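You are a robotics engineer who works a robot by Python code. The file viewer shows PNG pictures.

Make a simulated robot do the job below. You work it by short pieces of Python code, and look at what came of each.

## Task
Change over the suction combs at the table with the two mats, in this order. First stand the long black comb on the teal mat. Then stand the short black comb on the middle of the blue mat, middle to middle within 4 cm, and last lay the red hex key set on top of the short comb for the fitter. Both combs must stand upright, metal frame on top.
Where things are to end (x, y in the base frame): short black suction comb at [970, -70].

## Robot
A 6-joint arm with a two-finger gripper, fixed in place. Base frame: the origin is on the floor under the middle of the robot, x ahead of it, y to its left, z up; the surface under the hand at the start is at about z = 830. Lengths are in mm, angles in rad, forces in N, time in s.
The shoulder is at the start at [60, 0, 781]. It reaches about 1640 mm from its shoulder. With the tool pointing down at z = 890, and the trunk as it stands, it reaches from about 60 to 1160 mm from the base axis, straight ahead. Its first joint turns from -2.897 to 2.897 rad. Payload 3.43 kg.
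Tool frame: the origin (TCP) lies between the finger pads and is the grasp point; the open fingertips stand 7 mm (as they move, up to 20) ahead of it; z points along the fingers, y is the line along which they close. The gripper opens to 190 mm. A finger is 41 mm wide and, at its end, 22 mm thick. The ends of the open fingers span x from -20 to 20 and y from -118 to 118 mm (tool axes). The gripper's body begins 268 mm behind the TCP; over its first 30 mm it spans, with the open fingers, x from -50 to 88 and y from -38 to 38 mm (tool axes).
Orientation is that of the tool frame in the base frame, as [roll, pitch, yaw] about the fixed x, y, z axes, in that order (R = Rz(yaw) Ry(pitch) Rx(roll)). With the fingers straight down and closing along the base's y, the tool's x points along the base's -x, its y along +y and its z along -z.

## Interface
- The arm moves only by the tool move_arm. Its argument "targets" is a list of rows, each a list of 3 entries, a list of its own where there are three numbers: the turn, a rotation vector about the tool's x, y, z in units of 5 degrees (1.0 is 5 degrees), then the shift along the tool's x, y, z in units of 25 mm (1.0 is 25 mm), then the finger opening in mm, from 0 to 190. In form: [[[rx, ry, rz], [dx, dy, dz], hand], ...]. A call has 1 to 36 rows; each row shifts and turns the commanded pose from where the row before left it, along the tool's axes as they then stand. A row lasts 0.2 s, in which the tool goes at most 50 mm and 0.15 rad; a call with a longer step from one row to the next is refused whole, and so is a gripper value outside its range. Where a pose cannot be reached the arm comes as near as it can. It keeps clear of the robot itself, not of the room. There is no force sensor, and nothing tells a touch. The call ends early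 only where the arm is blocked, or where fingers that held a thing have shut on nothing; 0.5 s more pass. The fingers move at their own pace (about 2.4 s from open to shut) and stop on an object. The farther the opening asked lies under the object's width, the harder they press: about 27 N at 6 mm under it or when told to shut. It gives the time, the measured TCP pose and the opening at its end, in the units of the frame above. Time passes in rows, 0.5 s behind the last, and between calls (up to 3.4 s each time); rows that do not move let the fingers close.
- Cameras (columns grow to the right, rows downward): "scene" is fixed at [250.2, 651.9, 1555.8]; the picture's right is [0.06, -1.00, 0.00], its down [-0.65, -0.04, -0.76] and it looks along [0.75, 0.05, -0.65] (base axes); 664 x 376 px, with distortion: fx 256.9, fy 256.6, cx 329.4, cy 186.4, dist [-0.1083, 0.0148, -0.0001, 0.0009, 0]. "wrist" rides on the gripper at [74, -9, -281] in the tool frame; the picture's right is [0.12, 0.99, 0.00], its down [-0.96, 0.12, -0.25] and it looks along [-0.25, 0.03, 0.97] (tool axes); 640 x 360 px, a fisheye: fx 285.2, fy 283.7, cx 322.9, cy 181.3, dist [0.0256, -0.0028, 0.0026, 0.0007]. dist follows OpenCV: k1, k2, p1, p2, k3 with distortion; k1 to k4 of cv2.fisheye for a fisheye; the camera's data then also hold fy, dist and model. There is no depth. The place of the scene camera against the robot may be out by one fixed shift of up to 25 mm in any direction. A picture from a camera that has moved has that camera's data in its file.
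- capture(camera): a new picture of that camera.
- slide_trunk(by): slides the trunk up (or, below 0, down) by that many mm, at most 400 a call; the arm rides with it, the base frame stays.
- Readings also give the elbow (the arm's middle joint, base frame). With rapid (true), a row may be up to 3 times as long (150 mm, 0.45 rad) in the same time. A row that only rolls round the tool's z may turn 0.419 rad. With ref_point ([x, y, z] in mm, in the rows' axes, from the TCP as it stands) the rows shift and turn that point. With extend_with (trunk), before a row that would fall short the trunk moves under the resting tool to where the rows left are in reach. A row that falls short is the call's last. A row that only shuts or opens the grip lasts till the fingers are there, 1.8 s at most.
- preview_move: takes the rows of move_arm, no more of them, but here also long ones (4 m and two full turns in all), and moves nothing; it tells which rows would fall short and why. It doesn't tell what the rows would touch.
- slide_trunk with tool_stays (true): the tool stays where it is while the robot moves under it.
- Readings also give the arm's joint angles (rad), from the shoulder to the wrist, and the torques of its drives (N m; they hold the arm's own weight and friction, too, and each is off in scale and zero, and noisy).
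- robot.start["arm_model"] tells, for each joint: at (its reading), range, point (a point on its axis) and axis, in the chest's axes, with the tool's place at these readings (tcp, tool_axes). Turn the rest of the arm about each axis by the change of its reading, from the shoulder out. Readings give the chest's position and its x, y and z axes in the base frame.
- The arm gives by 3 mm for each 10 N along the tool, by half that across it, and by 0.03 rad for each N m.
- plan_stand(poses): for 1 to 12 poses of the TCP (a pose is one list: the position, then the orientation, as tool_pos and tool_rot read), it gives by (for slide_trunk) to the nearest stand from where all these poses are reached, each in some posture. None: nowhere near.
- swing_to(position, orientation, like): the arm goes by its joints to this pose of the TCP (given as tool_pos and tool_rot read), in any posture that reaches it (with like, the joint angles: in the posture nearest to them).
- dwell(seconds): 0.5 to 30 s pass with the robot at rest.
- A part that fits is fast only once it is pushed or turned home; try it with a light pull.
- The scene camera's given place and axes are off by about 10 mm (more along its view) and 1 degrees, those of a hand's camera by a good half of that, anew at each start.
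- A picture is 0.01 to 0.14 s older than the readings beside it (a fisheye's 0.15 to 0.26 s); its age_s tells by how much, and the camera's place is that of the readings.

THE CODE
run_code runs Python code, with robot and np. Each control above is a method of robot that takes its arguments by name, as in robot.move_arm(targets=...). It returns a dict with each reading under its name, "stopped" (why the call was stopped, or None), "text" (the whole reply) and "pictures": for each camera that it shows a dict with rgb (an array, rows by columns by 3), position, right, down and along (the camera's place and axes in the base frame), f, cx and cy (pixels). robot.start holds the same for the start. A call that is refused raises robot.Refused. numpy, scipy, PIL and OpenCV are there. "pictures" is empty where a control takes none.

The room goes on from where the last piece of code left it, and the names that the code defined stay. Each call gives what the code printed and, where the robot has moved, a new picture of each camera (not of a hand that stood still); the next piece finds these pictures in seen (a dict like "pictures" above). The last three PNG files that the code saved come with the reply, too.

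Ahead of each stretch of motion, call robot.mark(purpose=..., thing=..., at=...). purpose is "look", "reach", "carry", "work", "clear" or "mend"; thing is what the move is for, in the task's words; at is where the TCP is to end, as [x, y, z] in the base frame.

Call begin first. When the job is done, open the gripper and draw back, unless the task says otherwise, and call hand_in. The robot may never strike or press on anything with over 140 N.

Request:
begin()

```text
The code runs in /workdir/runs/start0.
time_s: 0.0
tool_pos: [602.9, 339.7, 1202.5]
tool_rot: [3.141, -0.002, 3.141]
width: 190.0
joint angles: [-0.557, 0.141, 0.0, 1.241, 0.0, 1.759, 0.557]
joint torques: [-1.98, -37.13, -1.79, -15.75, -0.34, -0.14, -0.23]
elbow: [182.4, 79.5, 1477.3]
trunk travel left (down, up): [-156.0, 84.0]
chest position: [0.3, -0.1, 781.8]
chest axes: [[1.0, 0.0, 0.0], [0.0, 1.0, -0.0002], [0.0, 0.0002, 1.0]]
at 0 s; pictures: scene, wrist
```

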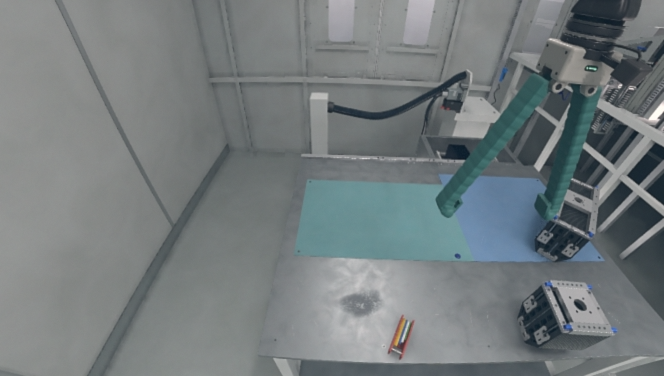

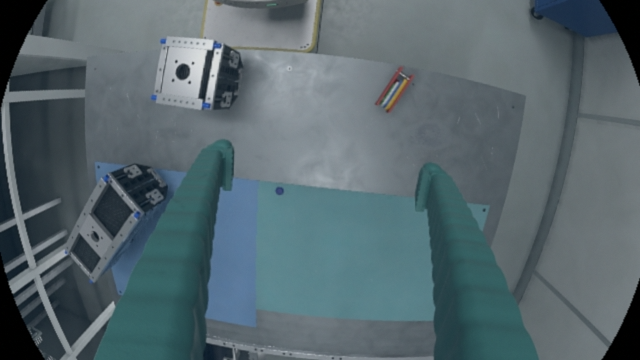

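```python
import numpy as np, cv2
from PIL import Image
s=robot.start
for k,v in s.items():
    if k not in('pictures',): print(k,':',v)
for c,p in s['pictures'].items():
    print(c,{k:v for k,v in p.items() if k!='rgb'})
P0=s['pictures']
def crop(p,box,sc,name):
    im=Image.fromarray(p['rgb']).crop(box)
    im=im.resize((im.width*sc,im.height*sc),Image.BICUBIC); im.save(name)
crop(P0['scene'],(490,160,664,376),5,'a.png')
crop(P0['wrist'],(50,20,270,300),4,'b.png')
crop(P0['scene'],(0,0,664,376),2,'c.png')
```

```text
stopped : None
text : time_s: 0.0
tool_pos: [602.9, 339.7, 1202.5]
tool_rot: [3.141, -0.002, 3.141]
width: 190.0
joint angles: [-0.557, 0.141, 0.0, 1.241, 0.0, 1.759, 0.557]
joint torques: [-1.98, -37.13, -1.79, -15.75, -0.34, -0.14, -0.23]
elbow: [182.4, 79.5, 1477.3]
trunk travel left (down, up): [-156.0, 84.0]
chest position: [0.3, -0.1, 781.8]
chest axes: [[1.0, 0.0, 0.0], [0.0, 1.0, -0.0002], [0.0, 0.0002, 1.0]]
time_s : 0.0
tool_pos : [602.9, 339.7, 1202.5]
tool_rot : [3.141, -0.002, 3.141]
width : 190.0
joint angles : [-0.557, 0.141, 0.0, 1.241, 0.0, 1.759, 0.557]
joint torques : [-1.98, -37.13, -1.79, -15.75, -0.34, -0.14, -0.23]
elbow : [182.4, 79.5, 1477.3]
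trunk travel left (down, up) : [-156.0, 84.0]
chest position : [0.3, -0.1, 781.8]
chest axes : [[1.0, 0.0, 0.0], [0.0, 1.0, -0.0002], [0.0, 0.0002, 1.0]]
arm_model : {'at': [-0.55746, 0.14137, 0.0, 1.24145, -0.00017, 1.75877, 0.55711], 'range': [[-2.86234, 2.86234], [-1.46608, 2.05949], [0.0, 0.0], [0.03491, 2.56563], [-2.86234, 2.86234], [-2.00713, 2.00713], [-3.00197, 3.00197]], 'point': [[60.0, -0.1, -214.3], [60.0, -0.1, 0.1], [85.3, 15.7, 210.3], [184.5, 77.4, 694.0], [313.6, 157.9, 771.4], [604.1, 338.9, 836.6], [604.1, 338.9, 766.6]], 'axis': [[0.0, 0.0002, -1.0], [-0.529, 0.8486, 0.0001], [0.0, 0.0, 0.0], [-0.529, 0.8486, 0.0001], [0.8337, 0.5196, 0.1871], [-0.529, 0.8486, 0.0], [0.0002, 0.0001, -1.0]], 'slides': [False, False, False, False, False, False, False], 'tcp': [604.2, 339.0, 421.6], 'tool_axes': [[-1.0, -0.0003, -0.0002], [-0.0003, 1.0, 0.0001], [0.0002, 0.0001, -1.0]]}
scene {'position': array([ 250.2,  651.9, 1555.8]), 'right': array([ 0.0642, -0.9979,  0.    ]), 'down': array([-0.6532, -0.042 , -0.756 ]), 'along': array([ 0.7544,  0.0486, -0.6546]), 'f': 256.9, 'cx': 329.4, 'cy': 186.4, 'fy': 256.6, 'dist': array([-1.083e-01,  1.480e-02, -1.000e-04,  9.000e-04,  0.000e+00]), 'model': 'radial', 'age_s': 0.074}
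wrist {'position': array([ 530.5,  330.8, 1482.5]), 'right': array([-0.119 ,  0.9929,  0.0011]), 'down': array([0.9618, 0.115 , 0.2481]), 'along': array([ 0.2462,  0.0305, -0.9688]), 'f': 285.2, 'cx': 322.9, 'cy': 181.3, 'fy': 283.7, 'dist': array([ 0.0256, -0.0028,  0.0026,  0.0007]), 'model': 'fisheye', 'age_s': 0.208}
at 0 s; pictures: a.png, b.png, c.png
```

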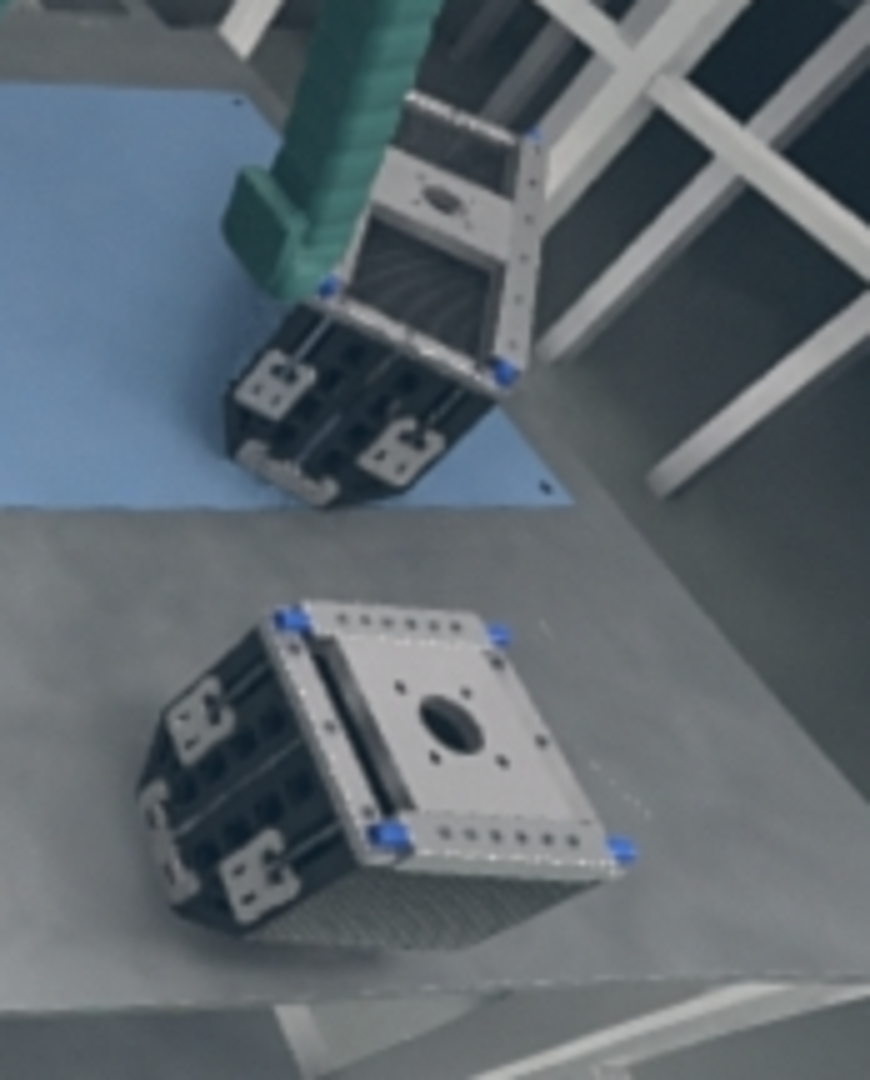

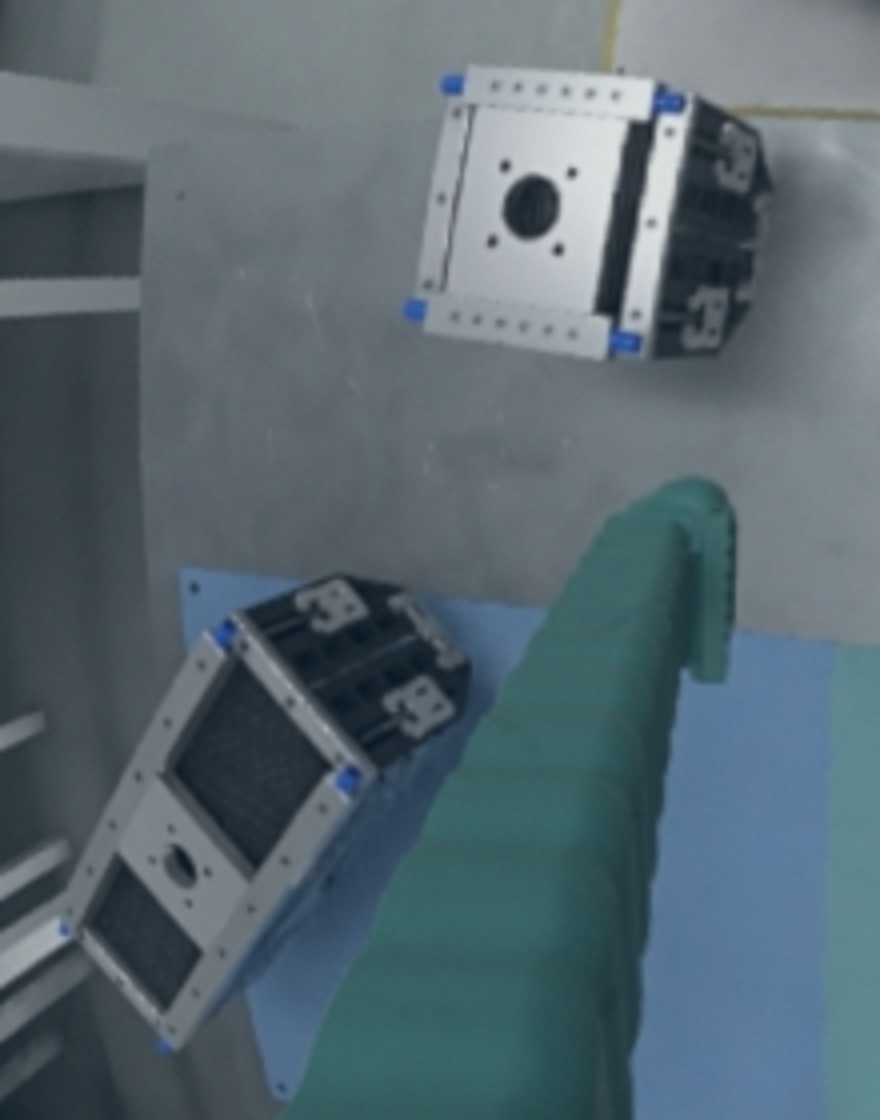

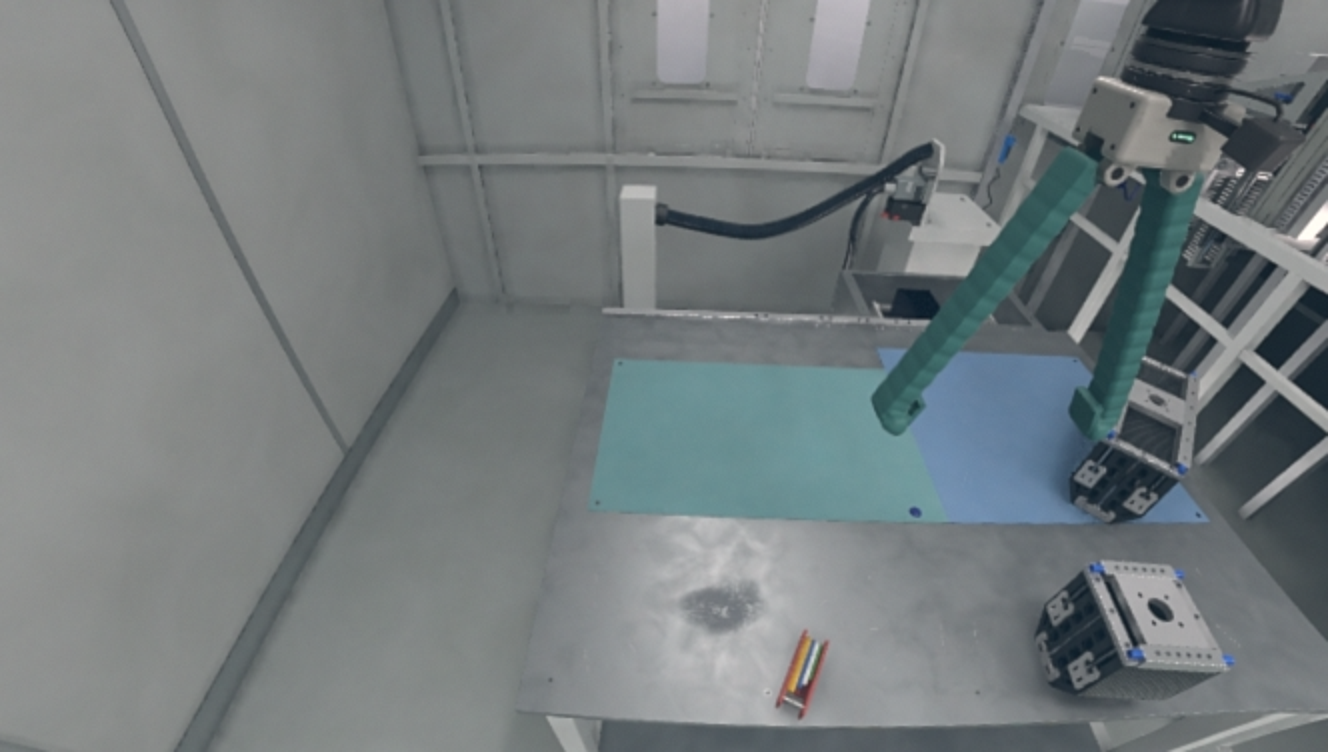

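```python
def KD(p): return np.array([[p['f'],0,p['cx']],[0,p['fy'],p['cy']],[0,0,1.]]), np.array(p['dist'],float)
def Rc(p):
    R=np.array([p['right'],p['down'],p['along']],float).T
    u,_,vt=np.linalg.svd(R); return u@vt
def ray(p,uv):
    K,D=KD(p); a=np.array(uv,float).reshape(-1,1,2)
    if p['model']=='fisheye': n=cv2.fisheye.undistortPoints(a,K,D.reshape(4,1))
    else: n=cv2.undistortPointsIter(a,K,D,None,None,(3,100,1e-9))
    d=np.r_[n.ravel(),1]; d=Rc(p)@d; return d/np.linalg.norm(d)
def proj(p,X):
    K,D=KD(p); X=np.array(X,float).reshape(-1,3); Y=(X-p['position'])@Rc(p)
    if p['model']=='fisheye': u,_=cv2.fisheye.projectPoints(Y.reshape(-1,1,3),np.zeros(3),np.zeros(3),K,D.reshape(4,1))
    else: u,_=cv2.projectPoints(Y,np.zeros(3),np.zeros(3),K,D)
    return u.reshape(-1,2)
def onz(p,uv,z):
    d=ray(p,uv); o=np.array(p['position']); return o+d*(z-o[2])/d[2]
def tri(obs):
    A=np.zeros((3,3));b=np.zeros(3)
    for p,uv in obs:
        d=ray(p,uv);M=np.eye(3)-np.outer(d,d);A+=M;b+=M@p['position']
    X=np.linalg.solve(A,b)
    return X,[np.round(proj(p,X)[0]-uv,1) for p,uv in obs]
np.set_printoptions(suppress=True,precision=1)
S,W=P0['scene'],P0['wrist']
sa=lambda x,y:(490+(x+.5)/5-.5,160+(y+.5)/5-.5)
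wb=lambda x,y:(50+(x+.5)/4-.5,20+(y+.5)/4-.5)
pairs={'short +x+y':(sa(291,620),wb(625,343)),'short +x-y':(sa(498,635),wb(415,310)),'short -x+y':(sa(388,834),wb(669,102)),'short -x-y':(sa(622,851),wb(453,85)),'short hole':(sa(452,724),wb(531,207)),
'long a':(sa(328,287),wb(348,779)),'long b':(sa(504,372),wb(224,634)),'long c':(sa(534,135),wb(65,929)),'long hole':(sa(443,199),wb(180,865)),
'blue dot':(sa(546,487),wb(194,588)),'bluecorner':(sa(574,505),wb(180,568)),'bluedot far':(sa(238,102),wb(281,1087)),
'tealdisc':((457.5,255.7),(279.3,190.5)),'tealdot':((298.6,251),(484,210))}
for k,(a,b) in pairs.items():
    X,e=tri([(S,a),(W,b)]);print(k,X,e, onz(S,a,830),onz(W,b,830))
crop(W,(350,50,440,130),10,'a.png')
crop(S,(370,300,440,370),10,'b.png')
crop(W,(0,0,640,360),2,'c.png')
```

```text
short +x+y [ 545.7  140.  1016.7] [array([4.2, 1.7]), array([3.7, 3.7])] [654.2 -25.6 830. ] [543.5  53.1 830. ]
short +x-y [ 534.2   36.5 1022.9] [array([4.3, 1.1]), array([3.6, 3. ])] [ 641.2 -172.4  830. ] [528.5 -98.9 830. ]
short -x+y [ 442.3  150.4 1020.3] [array([5. , 1.8]), array([3.8, 3.7])] [516.3 -14.7 830. ] [397.   65.2 830. ]
short -x-y [ 432.4   44.2 1022.3] [array([5. , 1.3]), array([3.3, 2.7])] [ 501.9 -161.3  830. ] [383.8 -86.8 830. ]
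short hole [ 488.7   93.8 1025.6] [array([4.6, 1.4]), array([3.7, 3.3])] [581.6 -98.6 830. ] [462.7 -19.  830. ]
long a [ 768.4  -13.1 1016.6] [array([3.4, 1.2]), array([3.3, 3.2])] [ 954.2 -231.4  830. ] [ 855.8 -162.   830. ]
long b [ 695.3  -78.2 1028.6] [array([3.9, 0.7]), array([3.7, 2.6])] [ 866.3 -337.2  830. ] [ 761.3 -271.6  830. ]
long c [ 889.1 -231.8 1050.2] [array([3.4, 0.3]), array([3.3, 2. ])] [1168.8 -597.8  830. ] [1068. -536.  830.]
long hole [ 829.4 -124.  1039.5] [array([3.8, 0.8]), array([3.7, 2.8])] [1068.9 -421.9  830. ] [ 963.9 -354.8  830. ]
blue dot [ 717.4 -236.9  884.2] [array([3.5, 0.6]), array([2.9, 1.9])] [ 757.7 -295.1  830. ] [ 729.8 -300.1  830. ]
bluecorner [ 705.8 -253.4  880.3] [array([3.5, 0.5]), array([2.8, 1.8])] [ 742.1 -307.5  830. ] [ 716.2 -314.1  830. ]
bluedot far [1139.3 -246.4  867. ] [array([2.8, 1.5]), array([2.6, 3. ])] [1197.4 -285.8  830. ] [1165.7 -290.3  830. ]
tealdisc [731.  259.6 855.8] [array([2.4, 2.1]), array([2.4, 3.4])] [757. 251. 830.] [731.5 250.2 830. ]
tealdot [720.5 778.5 860.9] [array([0.8, 1.7]), array([1.1, 2. ])] [748.1 787.9 830. ] [724.7 795.1 830. ]
at 0 s; pictures: a.png, b.png, c.png
```

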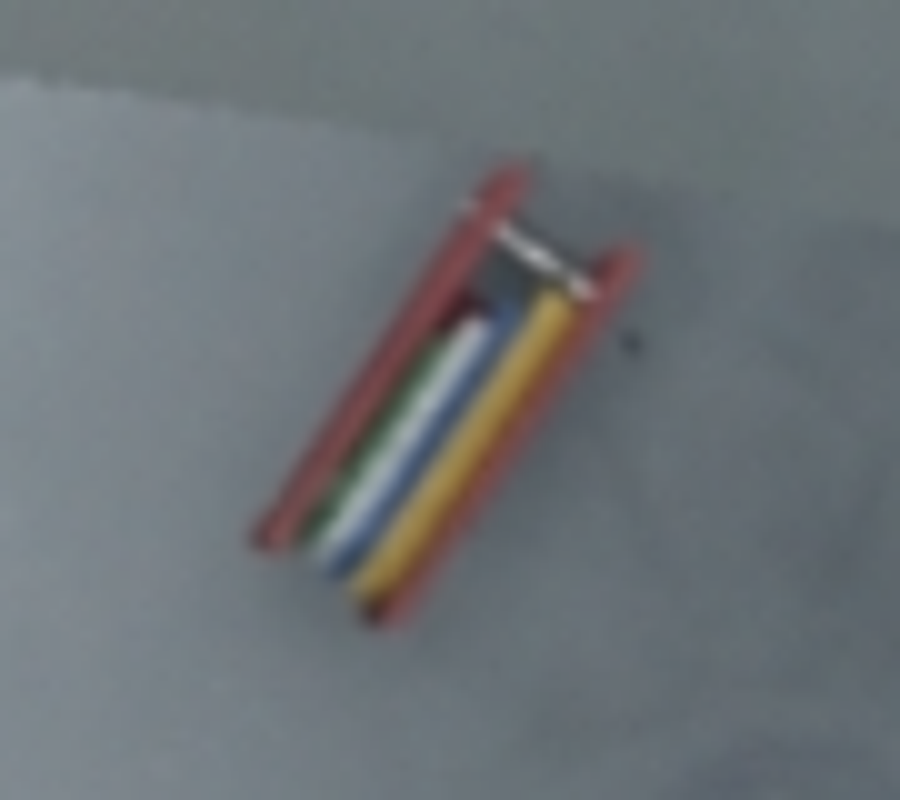

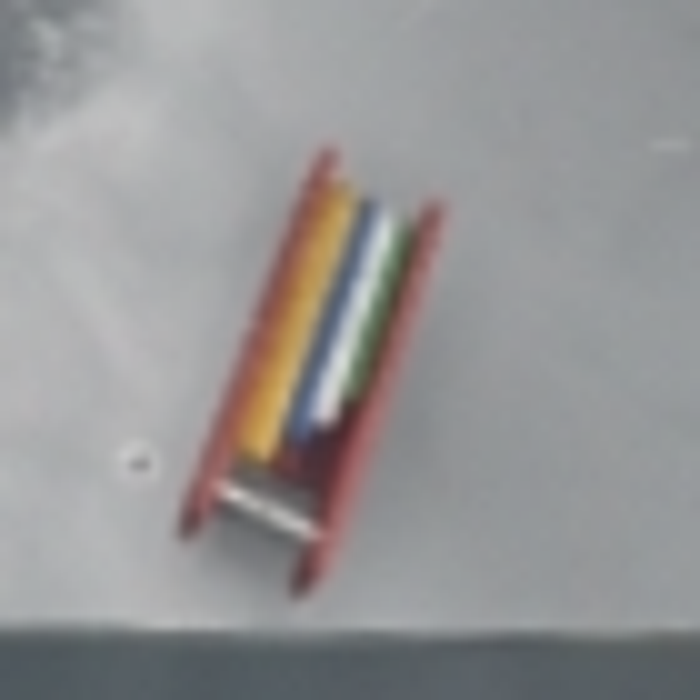

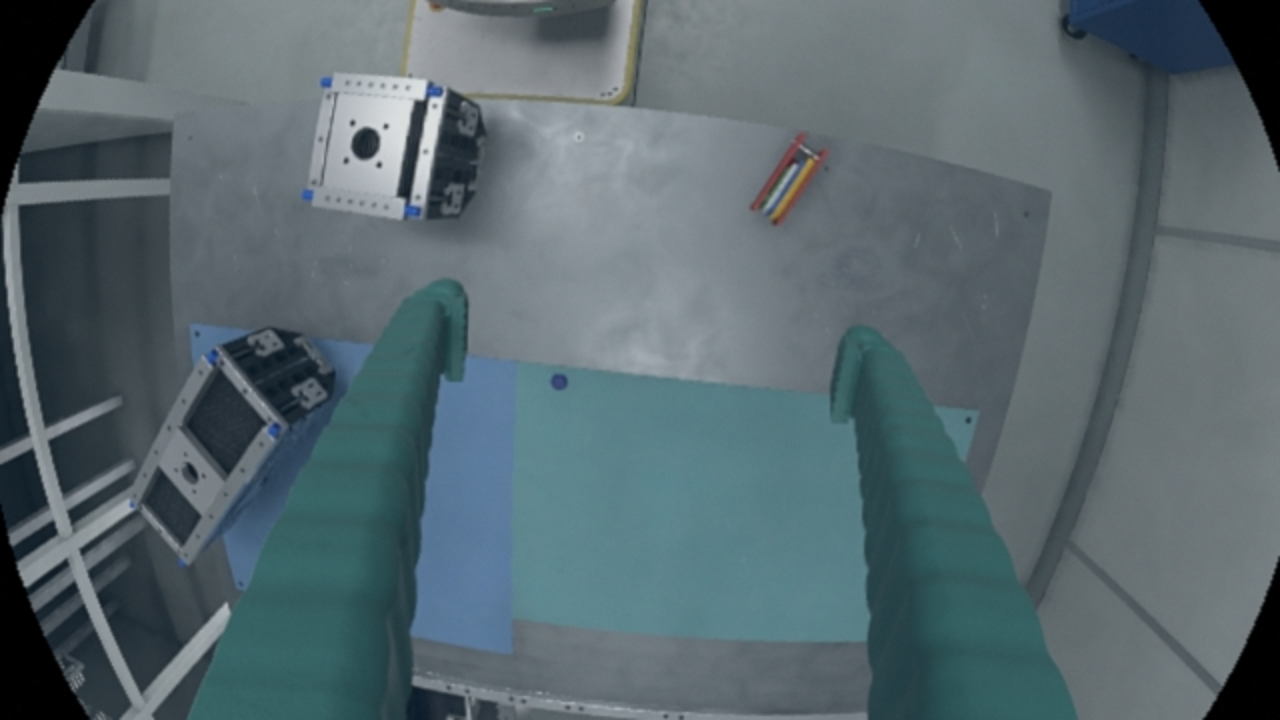

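```python
from PIL import ImageDraw
def avg(cam,n=6):
    ps=[robot.capture(camera=cam)['pictures'][cam] for _ in range(n)]
    p=dict(ps[-1]); p['rgb']=np.clip(np.mean([q['rgb'].astype(float) for q in ps],0)+.5,0,255).astype(np.uint8); return p
S=avg('scene');W=avg('wrist')
def gcrop(p,box,sc,name,pts=None,step=10,gain=1.0):
    a=np.clip(p['rgb'].astype(float)*gain,0,255).astype(np.uint8)
    im=Image.fromarray(a).crop(box)
    im=im.resize((im.width*sc,im.height*sc),Image.BICUBIC); d=ImageDraw.Draw(im)
    for x in range((box[0]+step-1)//step*step,box[2],step):
        X=(x-box[0]+.5)*sc; d.line([X,0,X,8],fill='yellow'); d.text((X+2,8),str(x),fill='yellow')
    for y in range((box[1]+step-1)//step*step,box[3],step):
        Y=(y-box[1]+.5)*sc; d.line([0,Y,8,Y],fill='yellow'); d.text((10,Y-5),str(y),fill='yellow')
    if pts is not None:
        for u,v in pts:
            X=(u-box[0]+.5)*sc;Y=(v-box[1]+.5)*sc; d.line([X-4,Y,X+4,Y],fill='red');d.line([X,Y-4,X,Y+4],fill='red')
    im.save(name)
def blob(p,uv,r=3,kind='dark'):
    a=p['rgb'].astype(float)
    g=-a.mean(2) if kind=='dark' else (a[...,2]-(a[...,0]+a[...,1])/2 if kind=='blue' else a.mean(2))
    u,v=uv
    for it in range(3):
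        x,y=int(round(u)),int(round(v)); w=g[y-r:y+r+1,x-r:x+r+1]; 
        m=np.median(np.r_[w[0],w[-1],w[:,0],w[:,-1]]); w=np.clip(w-(m+0.35*(w.max()-m)),0,None)
        yy,xx=np.mgrid[y-r:y+r+1,x-r:x+r+1]; u=(w*xx).sum()/w.sum(); v=(w*yy).sum()/w.sum()
    return (round(u,2),round(v,2))
print(W['position'],W['along'])
gcrop(S,(250,140,470,376),5,'a.png')
gcrop(S,(420,0,664,240),5,'b.png')
gcrop(W,(190,40,540,240),4,'c.png')
```

```text
[ 530.5  330.8 1482.5] [ 0.2  0.  -1. ]
at 0 s; pictures: a.png, b.png, c.png
```

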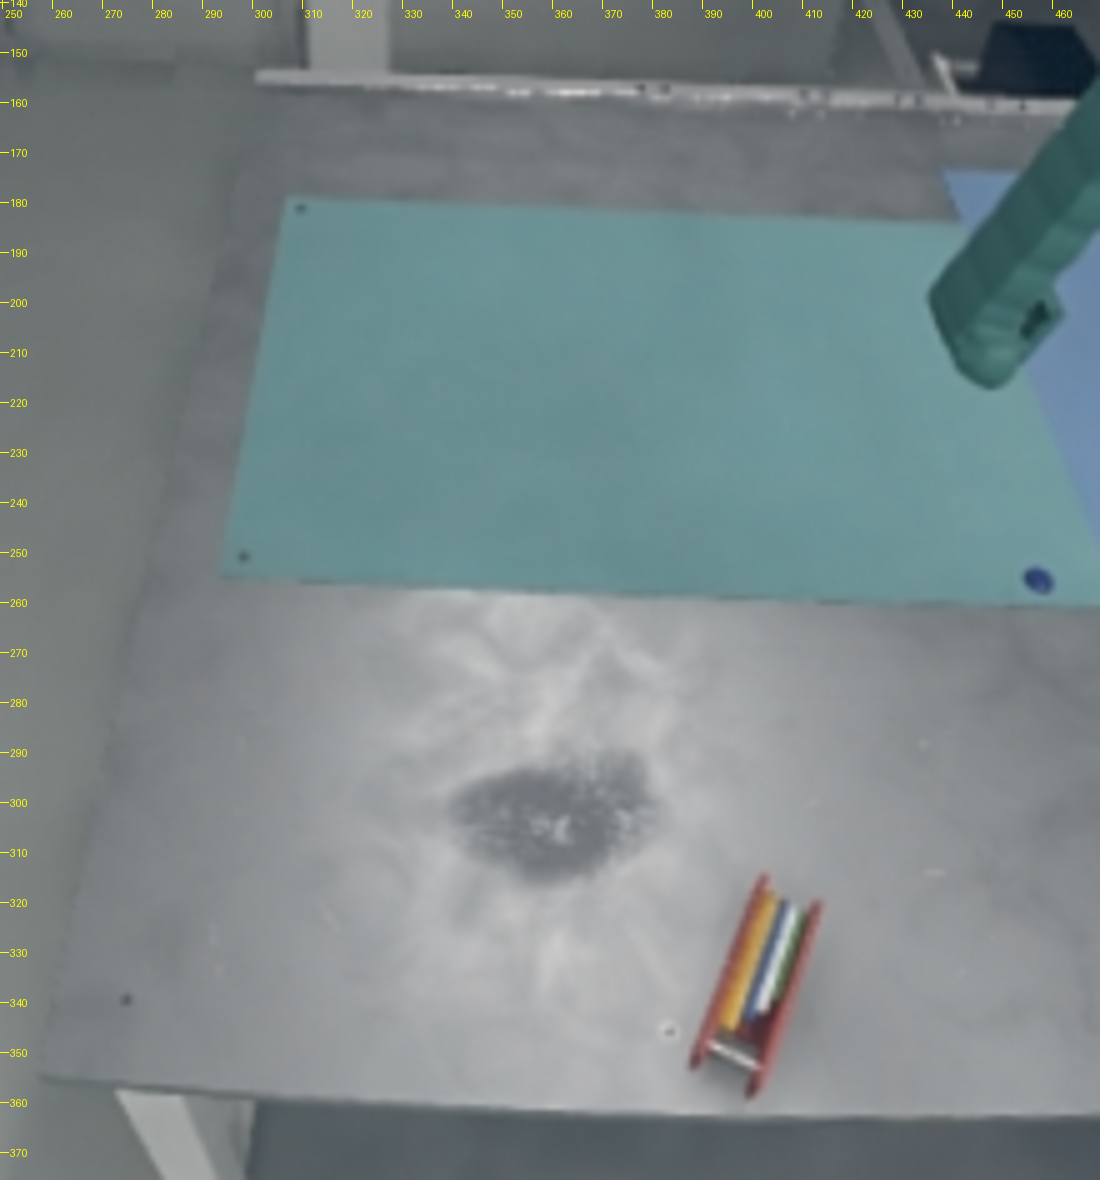

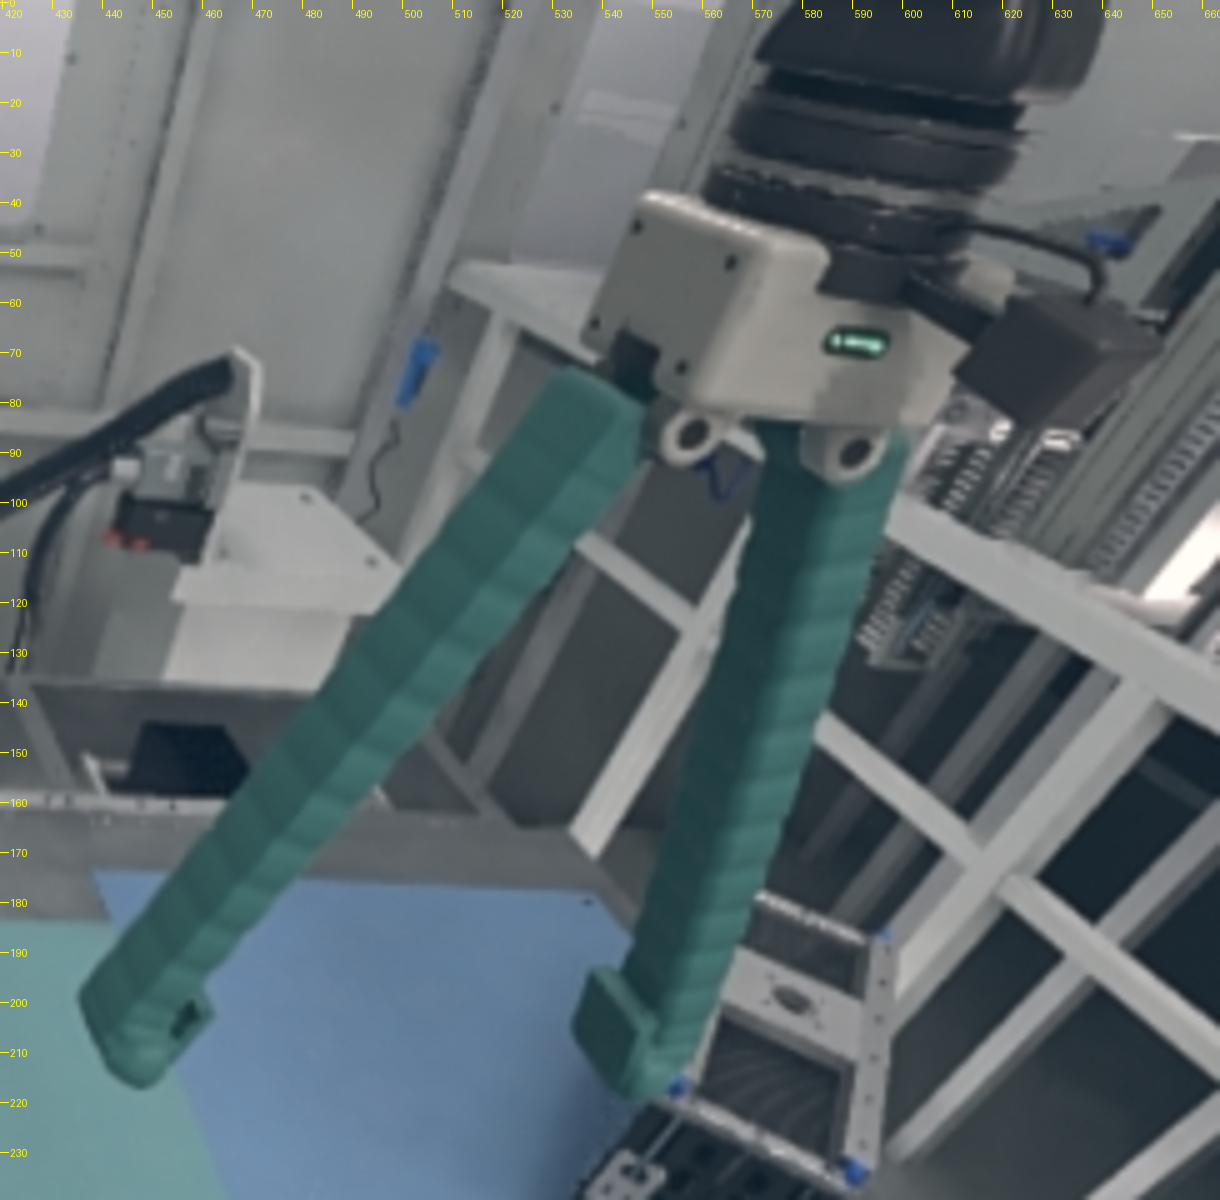

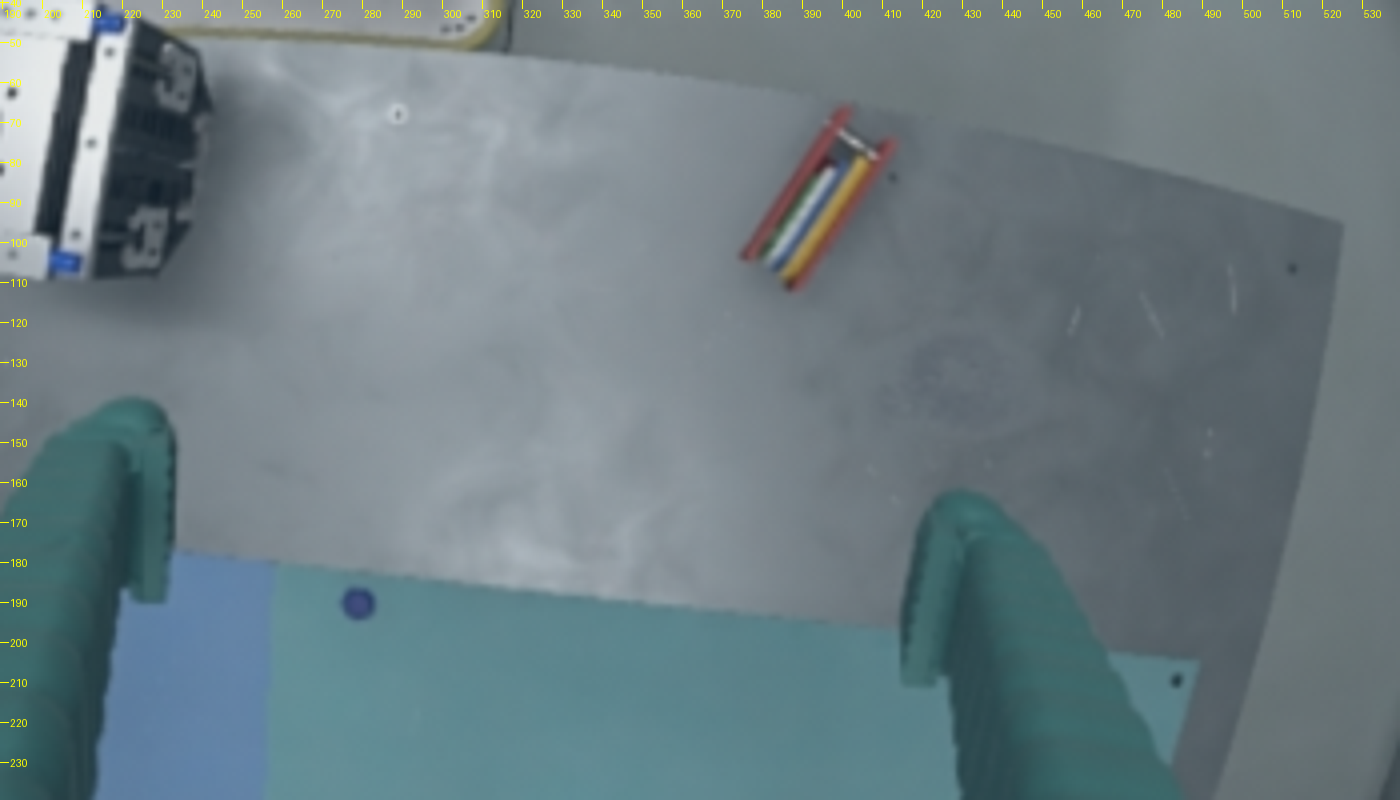

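```python
from scipy.spatial.transform import Rotation as Ro
from scipy.optimize import least_squares
V={'S0':S,'W0':W}
O={}  # name -> list of (view, uv)
def add(n,v,uv,kind=None,r=3):
    if kind: uv=blob(V[v],uv,r,kind)
    O.setdefault(n,{})[v]=np.array(uv,float)
for n,a,b,k,r in [('T1',(274.5,339.3),(512.3,106.3),'dark',3),('T2',(383.4,345.8),(412.5,83.7),'dark',2),('T3',(488,345.7),(289,68),'dark',1),
 ('Tteal1',(298.3,250.8),(483.5,209.5),'dark',3),('Tdisc',(457.2,255.6),(279.2,190.3),'dark',6),('Tb1',sa(546,487),wb(194,588),'dark',2),('Tb2',sa(238,102),wb(281,1087),'dark',2),
 ('Tbc',(437.8,173.4),(255.7,326.3),None,0),('Tbt',(472.5,260.6),(258.7,180),None,0),
 ('s++',sa(291,620),wb(625,343),'blue',6),('s+-',sa(498,635),wb(415,310),'blue',5),('s-+',sa(388,834),wb(669,102),'blue',6),('s--',sa(622,851),wb(453,85),'blue',5),
 ('sh1',sa(400,687),wb(558,249),'dark',2),('sh2',sa(466,693),wb(493,241),'dark',2),('sh3',sa(503,762),wb(505,166),'dark',2),('sh4',sa(435,758),wb(572,173),'dark',2),
 ('la',sa(328,287),wb(348,779),'blue',4),('lb',sa(504,372),wb(224,634),None,4),('lc',sa(534,135),wb(65,929),'blue',3),('lh',sa(443,199),wb(180,865),None,0)]:
    add(n,'S0',a,k,r);add(n,'W0',b,k,r)
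def corr(p,x):
    q=dict(p); R=Rc(p)
    if p['model']=='fisheye': d=x[6:12]; q['position']=p['position']+R@d[:3]
    else: d=x[:6]; q['position']=p['position']+d[:3]
    R2=R@Ro.from_rotvec(d[3:]).as_matrix(); q['right'],q['down'],q['along']=R2.T; return q
cal=np.r_[np.zeros(12),830.]
PT={}
def BA(extra=None,zsig=3,verbose=True):
    global cal
    names=[n for n in O if len(O[n])>1]
    C={v:corr(V[v],cal) for v in V}
    X0=np.array([tri([(C[v],uv) for v,uv in O[n].items()])[0] for n in names])
    wv=[v for v in V if v[0]=='W']
    def cams(x):
        C={v:corr(V[v],x) for v in V}
        e=x[13+3*len(names):].reshape(-1,6)
        for v,d in zip(wv,e): C[v]=corr(C[v],np.r_[np.zeros(6),d])
        return C
    def res(x):
        C=cams(x); X=x[13:13+3*len(names)].reshape(-1,3); r=[]
        for v in V:
            idx=[i for i,n in enumerate(names) if v in O[n]]
            if idx: r+=list(((proj(C[v],X[idx])-np.array([O[names[i]][v] for i in idx]))/0.4).ravel())
        for n,Xi in zip(names,X):
            if n[0]=='T': r.append((Xi[2]-x[12])/1.0)
        r+=list(x[:3]/16)+list(x[3:6]/0.014)+list(x[6:9]/4)+list(x[9:12]/0.008)+[(x[12]-830)/zsig]
        r+=list((x[13+3*len(names):].reshape(-1,6)/np.array([.7,.7,.7,.002,.002,.002])).ravel())
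        if extra: r+=extra(C,dict(zip(names,X)))
        return np.array(r)
    sol=least_squares(res,np.r_[cal,X0.ravel(),np.zeros(6*len(wv))],loss='soft_l1',f_scale=2,x_scale='jac')
    cal=sol.x[:13]; X=sol.x[13:13+3*len(names)].reshape(-1,3); C=cams(sol.x)
    print('scene',cal[:3],np.degrees(cal[3:6]).round(2).tolist(),'wrist',cal[6:9],np.degrees(cal[9:12]).round(2).tolist(),'z',cal[12].round(1),'cost',sol.cost)
    for n,Xi in zip(names,X):
        PT[n]=Xi
        if verbose: print(n,Xi,{v:np.round(proj(C[v],Xi)[0]-uv,1).tolist() for v,uv in O[n].items()})
    return C
C=BA()
tp=np.array(s['tool_pos'])
pts=[tp+[dx,dy,dz] for dx in(-20,20) for dy in(-95,95) for dz in(-7,20)]+[tp+[0,106,-7],tp+[0,-106,-7]]
gcrop(S,(420,170,580,240),7,'a.png',proj(C['S0'],pts))
gcrop(W,(190,120,470,240),4,'b.png',proj(C['W0'],pts))
gcrop(W,(55,150,185,300),8,'c.png',gain=1.5)
```

```text
scene [-14.1   1.5   4.3] [-0.52, 0.66, -0.16] wrist [-0.2  0.6  0.9] [-0.32, -0.82, -0.23] z 830.3 cost 18.174023099992837
T1 [444.3 802.5 830.4] {'S0': [-0.0, 0.2], 'W0': [-0.1, 0.2]}
T2 [445.7 518.1 830.5] {'S0': [-0.2, 0.1], 'W0': [-0.2, 0.0]}
T3 [448.8 234.2 830.1] {'S0': [-0.1, -0.2], 'W0': [-0.0, -0.2]}
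Tteal1 [727.9 779.6 830.3] {'S0': [-0.1, 0.0], 'W0': [-0.1, 0.0]}
Tdisc [737.6 240.5 830.2] {'S0': [0.1, -0.1], 'W0': [0.1, -0.0]}
Tb1 [ 738.7 -318.6  830.1] {'S0': [0.2, -0.3], 'W0': [0.2, -0.1]}
Tb2 [1186.9 -317.2  830.5] {'S0': [-2.0, 0.4], 'W0': [-1.0, 0.0]}
Tbc [1190.9  191.4  830.1] {'S0': [0.2, -0.2], 'W0': [0.2, -0.0]}
Tbt [718.5 189.1 830. ] {'S0': [0.8, 0.0], 'W0': [0.4, 0.2]}
s++ [544.2 113.3 994. ] {'S0': [-0.1, -0.0], 'W0': [-0.1, -0.1]}
s+- [533.4   0.1 996.1] {'S0': [-0.2, -0.0], 'W0': [-0.1, -0.1]}
s-+ [435.4 124.1 996.6] {'S0': [-0.1, -0.0], 'W0': [-0.1, -0.1]}
s-- [424.8  10.3 997.5] {'S0': [-0.1, -0.0], 'W0': [-0.1, -0.1]}
sh1 [504.2  79.5 999.8] {'S0': [0.1, 0.0], 'W0': [0.0, 0.0]}
sh2 [500.8  42.9 998. ] {'S0': [0.1, 0.0], 'W0': [0.1, 0.1]}
sh3 [ 465.8   47.2 1000.1] {'S0': [0.1, 0.0], 'W0': [0.1, 0.1]}
sh4 [ 468.9   83.6 1002.4] {'S0': [-0.1, -0.0], 'W0': [-0.1, -0.1]}
la [787.7 -58.8 985.7] {'S0': [-0.1, -0.1], 'W0': [-0.1, -0.1]}
lb [ 711.8 -136.5  991.4] {'S0': [0.1, 0.0], 'W0': [0.1, 0.1]}
lc [ 951.6 -346.2  991.1] {'S0': [0.3, 0.1], 'W0': [0.2, 0.1]}
lh [ 865.3 -197.3  995.8] {'S0': [0.3, 0.1], 'W0': [0.2, 0.1]}
at 0 s; pictures: a.png, b.png, c.png
```

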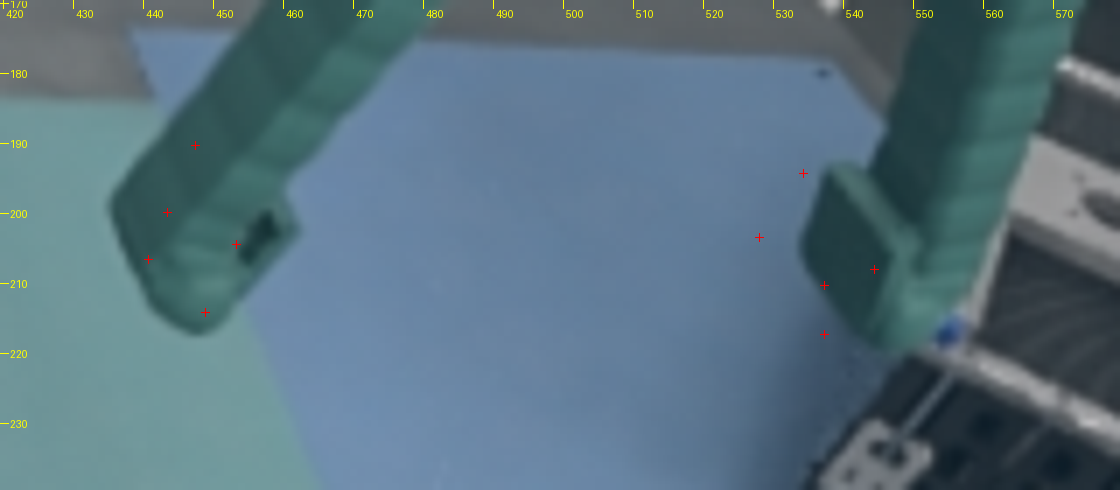

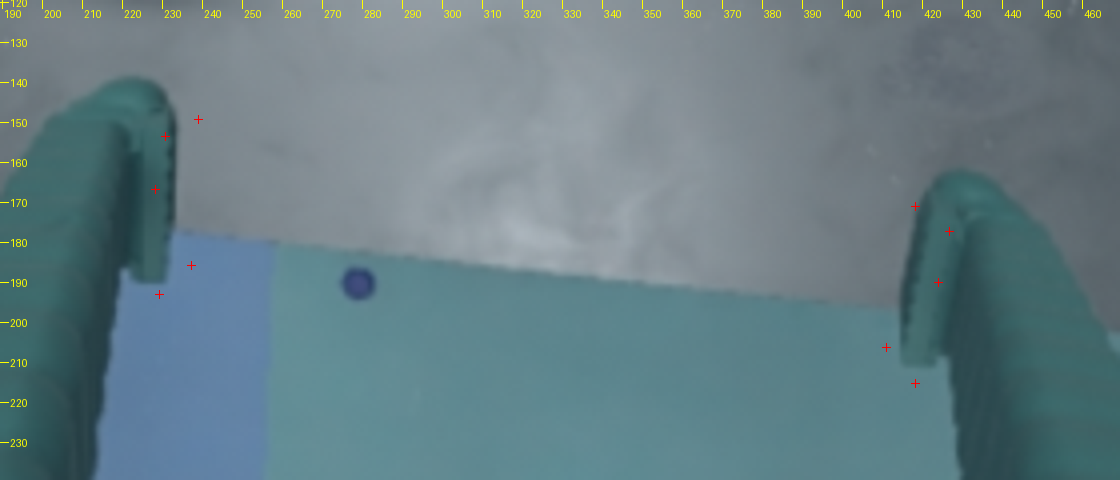

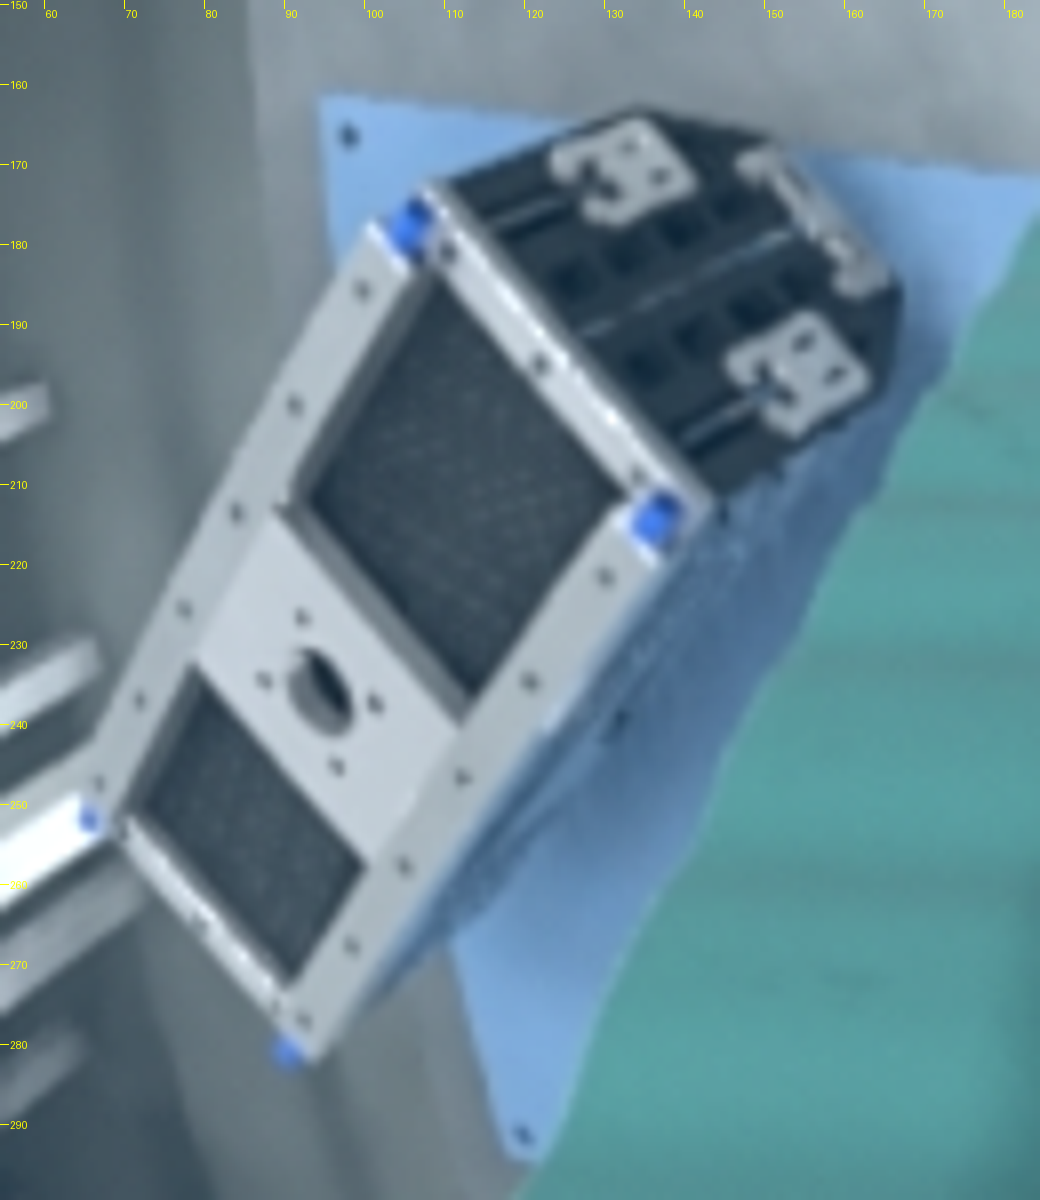

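```python
def ortho(p,c,ang,z,half,sc,name,gain=1.3,step=20):
    # picture right = direction ang, up = ang+90
    a=np.radians(ang);e1=np.array([np.cos(a),np.sin(a),0]);e2=np.array([-np.sin(a),np.cos(a),0])
    return plane(p,np.r_[c[:2],z],e1,e2,half,sc,name,gain,step)
def plane(p,c,e1,e2,half,sc,name,gain=1.3,step=20):
    w,h=int(2*half[0]*sc),int(2*half[1]*sc)
    jj,ii=np.meshgrid(np.arange(w),np.arange(h))
    X=np.array(c)+((jj/sc-half[0])[...,None]*e1+(half[1]-ii/sc)[...,None]*e2)
    uv=proj(p,X.reshape(-1,3)).reshape(h,w,2).astype(np.float32)
    im=cv2.remap(p['rgb'],uv[...,0],uv[...,1],cv2.INTER_CUBIC)
    im=Image.fromarray(np.clip(im*float(gain),0,255).astype(np.uint8));d=ImageDraw.Draw(im,'RGBA')
    for t in range(-(half[0]//step)*step,half[0]+1,step):
        x=(t+half[0])*sc;d.line([x,0,x,h],fill=(255,255,0,140 if t==0 else 50));d.text((x+2,2),str(t),fill='yellow')
    for t in range(-(half[1]//step)*step,half[1]+1,step):
        y=(half[1]-t)*sc;d.line([0,y,w,y],fill=(255,255,0,140 if t==0 else 50));d.text((2,y+2),str(t),fill='yellow')
    im.save(name)
ortho(C['W0'],(868,-200),-41.2,996,(200,100),3,'a.png')
ortho(C['W0'],(484,62),84.5,1000,(100,100),4,'b.png')
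ortho(C['S0'],(850,230),-90,830,(650,480),1,'c.png',step=100)
for uv in [(306.8,178.7),(293.6,254.6),(441.5,183.7),(472.5,260.6),(437.8,173.4),(538,178),sa(574,505)]: print(onz(C['S0'],uv,830))
r=robot.preview_move(targets=[[[0,0,8],[-10,-20,4],190]]);print(r['text'])
yw=np.radians(138.8)
print(robot.plan_stand(poses=[[868,-200,1080,np.pi,0,yw],[868,-200,980,np.pi,0,yw],[915,490,1060,np.pi,0,yw],[970,-70,1080,np.pi,0,np.pi/2],[484,62,980,np.pi,0,np.pi/2]])['text'])
```

```text
[1108.   797.1  830. ]
[712.5 792.9 830. ]
[1115.5  195.3  830. ]
[718.6 192.1 830. ]
[1189.7  192.8  830. ]
[1194.6 -319.8  830. ]
[ 721.9 -330.2  830. ]
every row is in reach
by: None
at 0 s; pictures: scene, wrist, a.png, b.png, c.png
```

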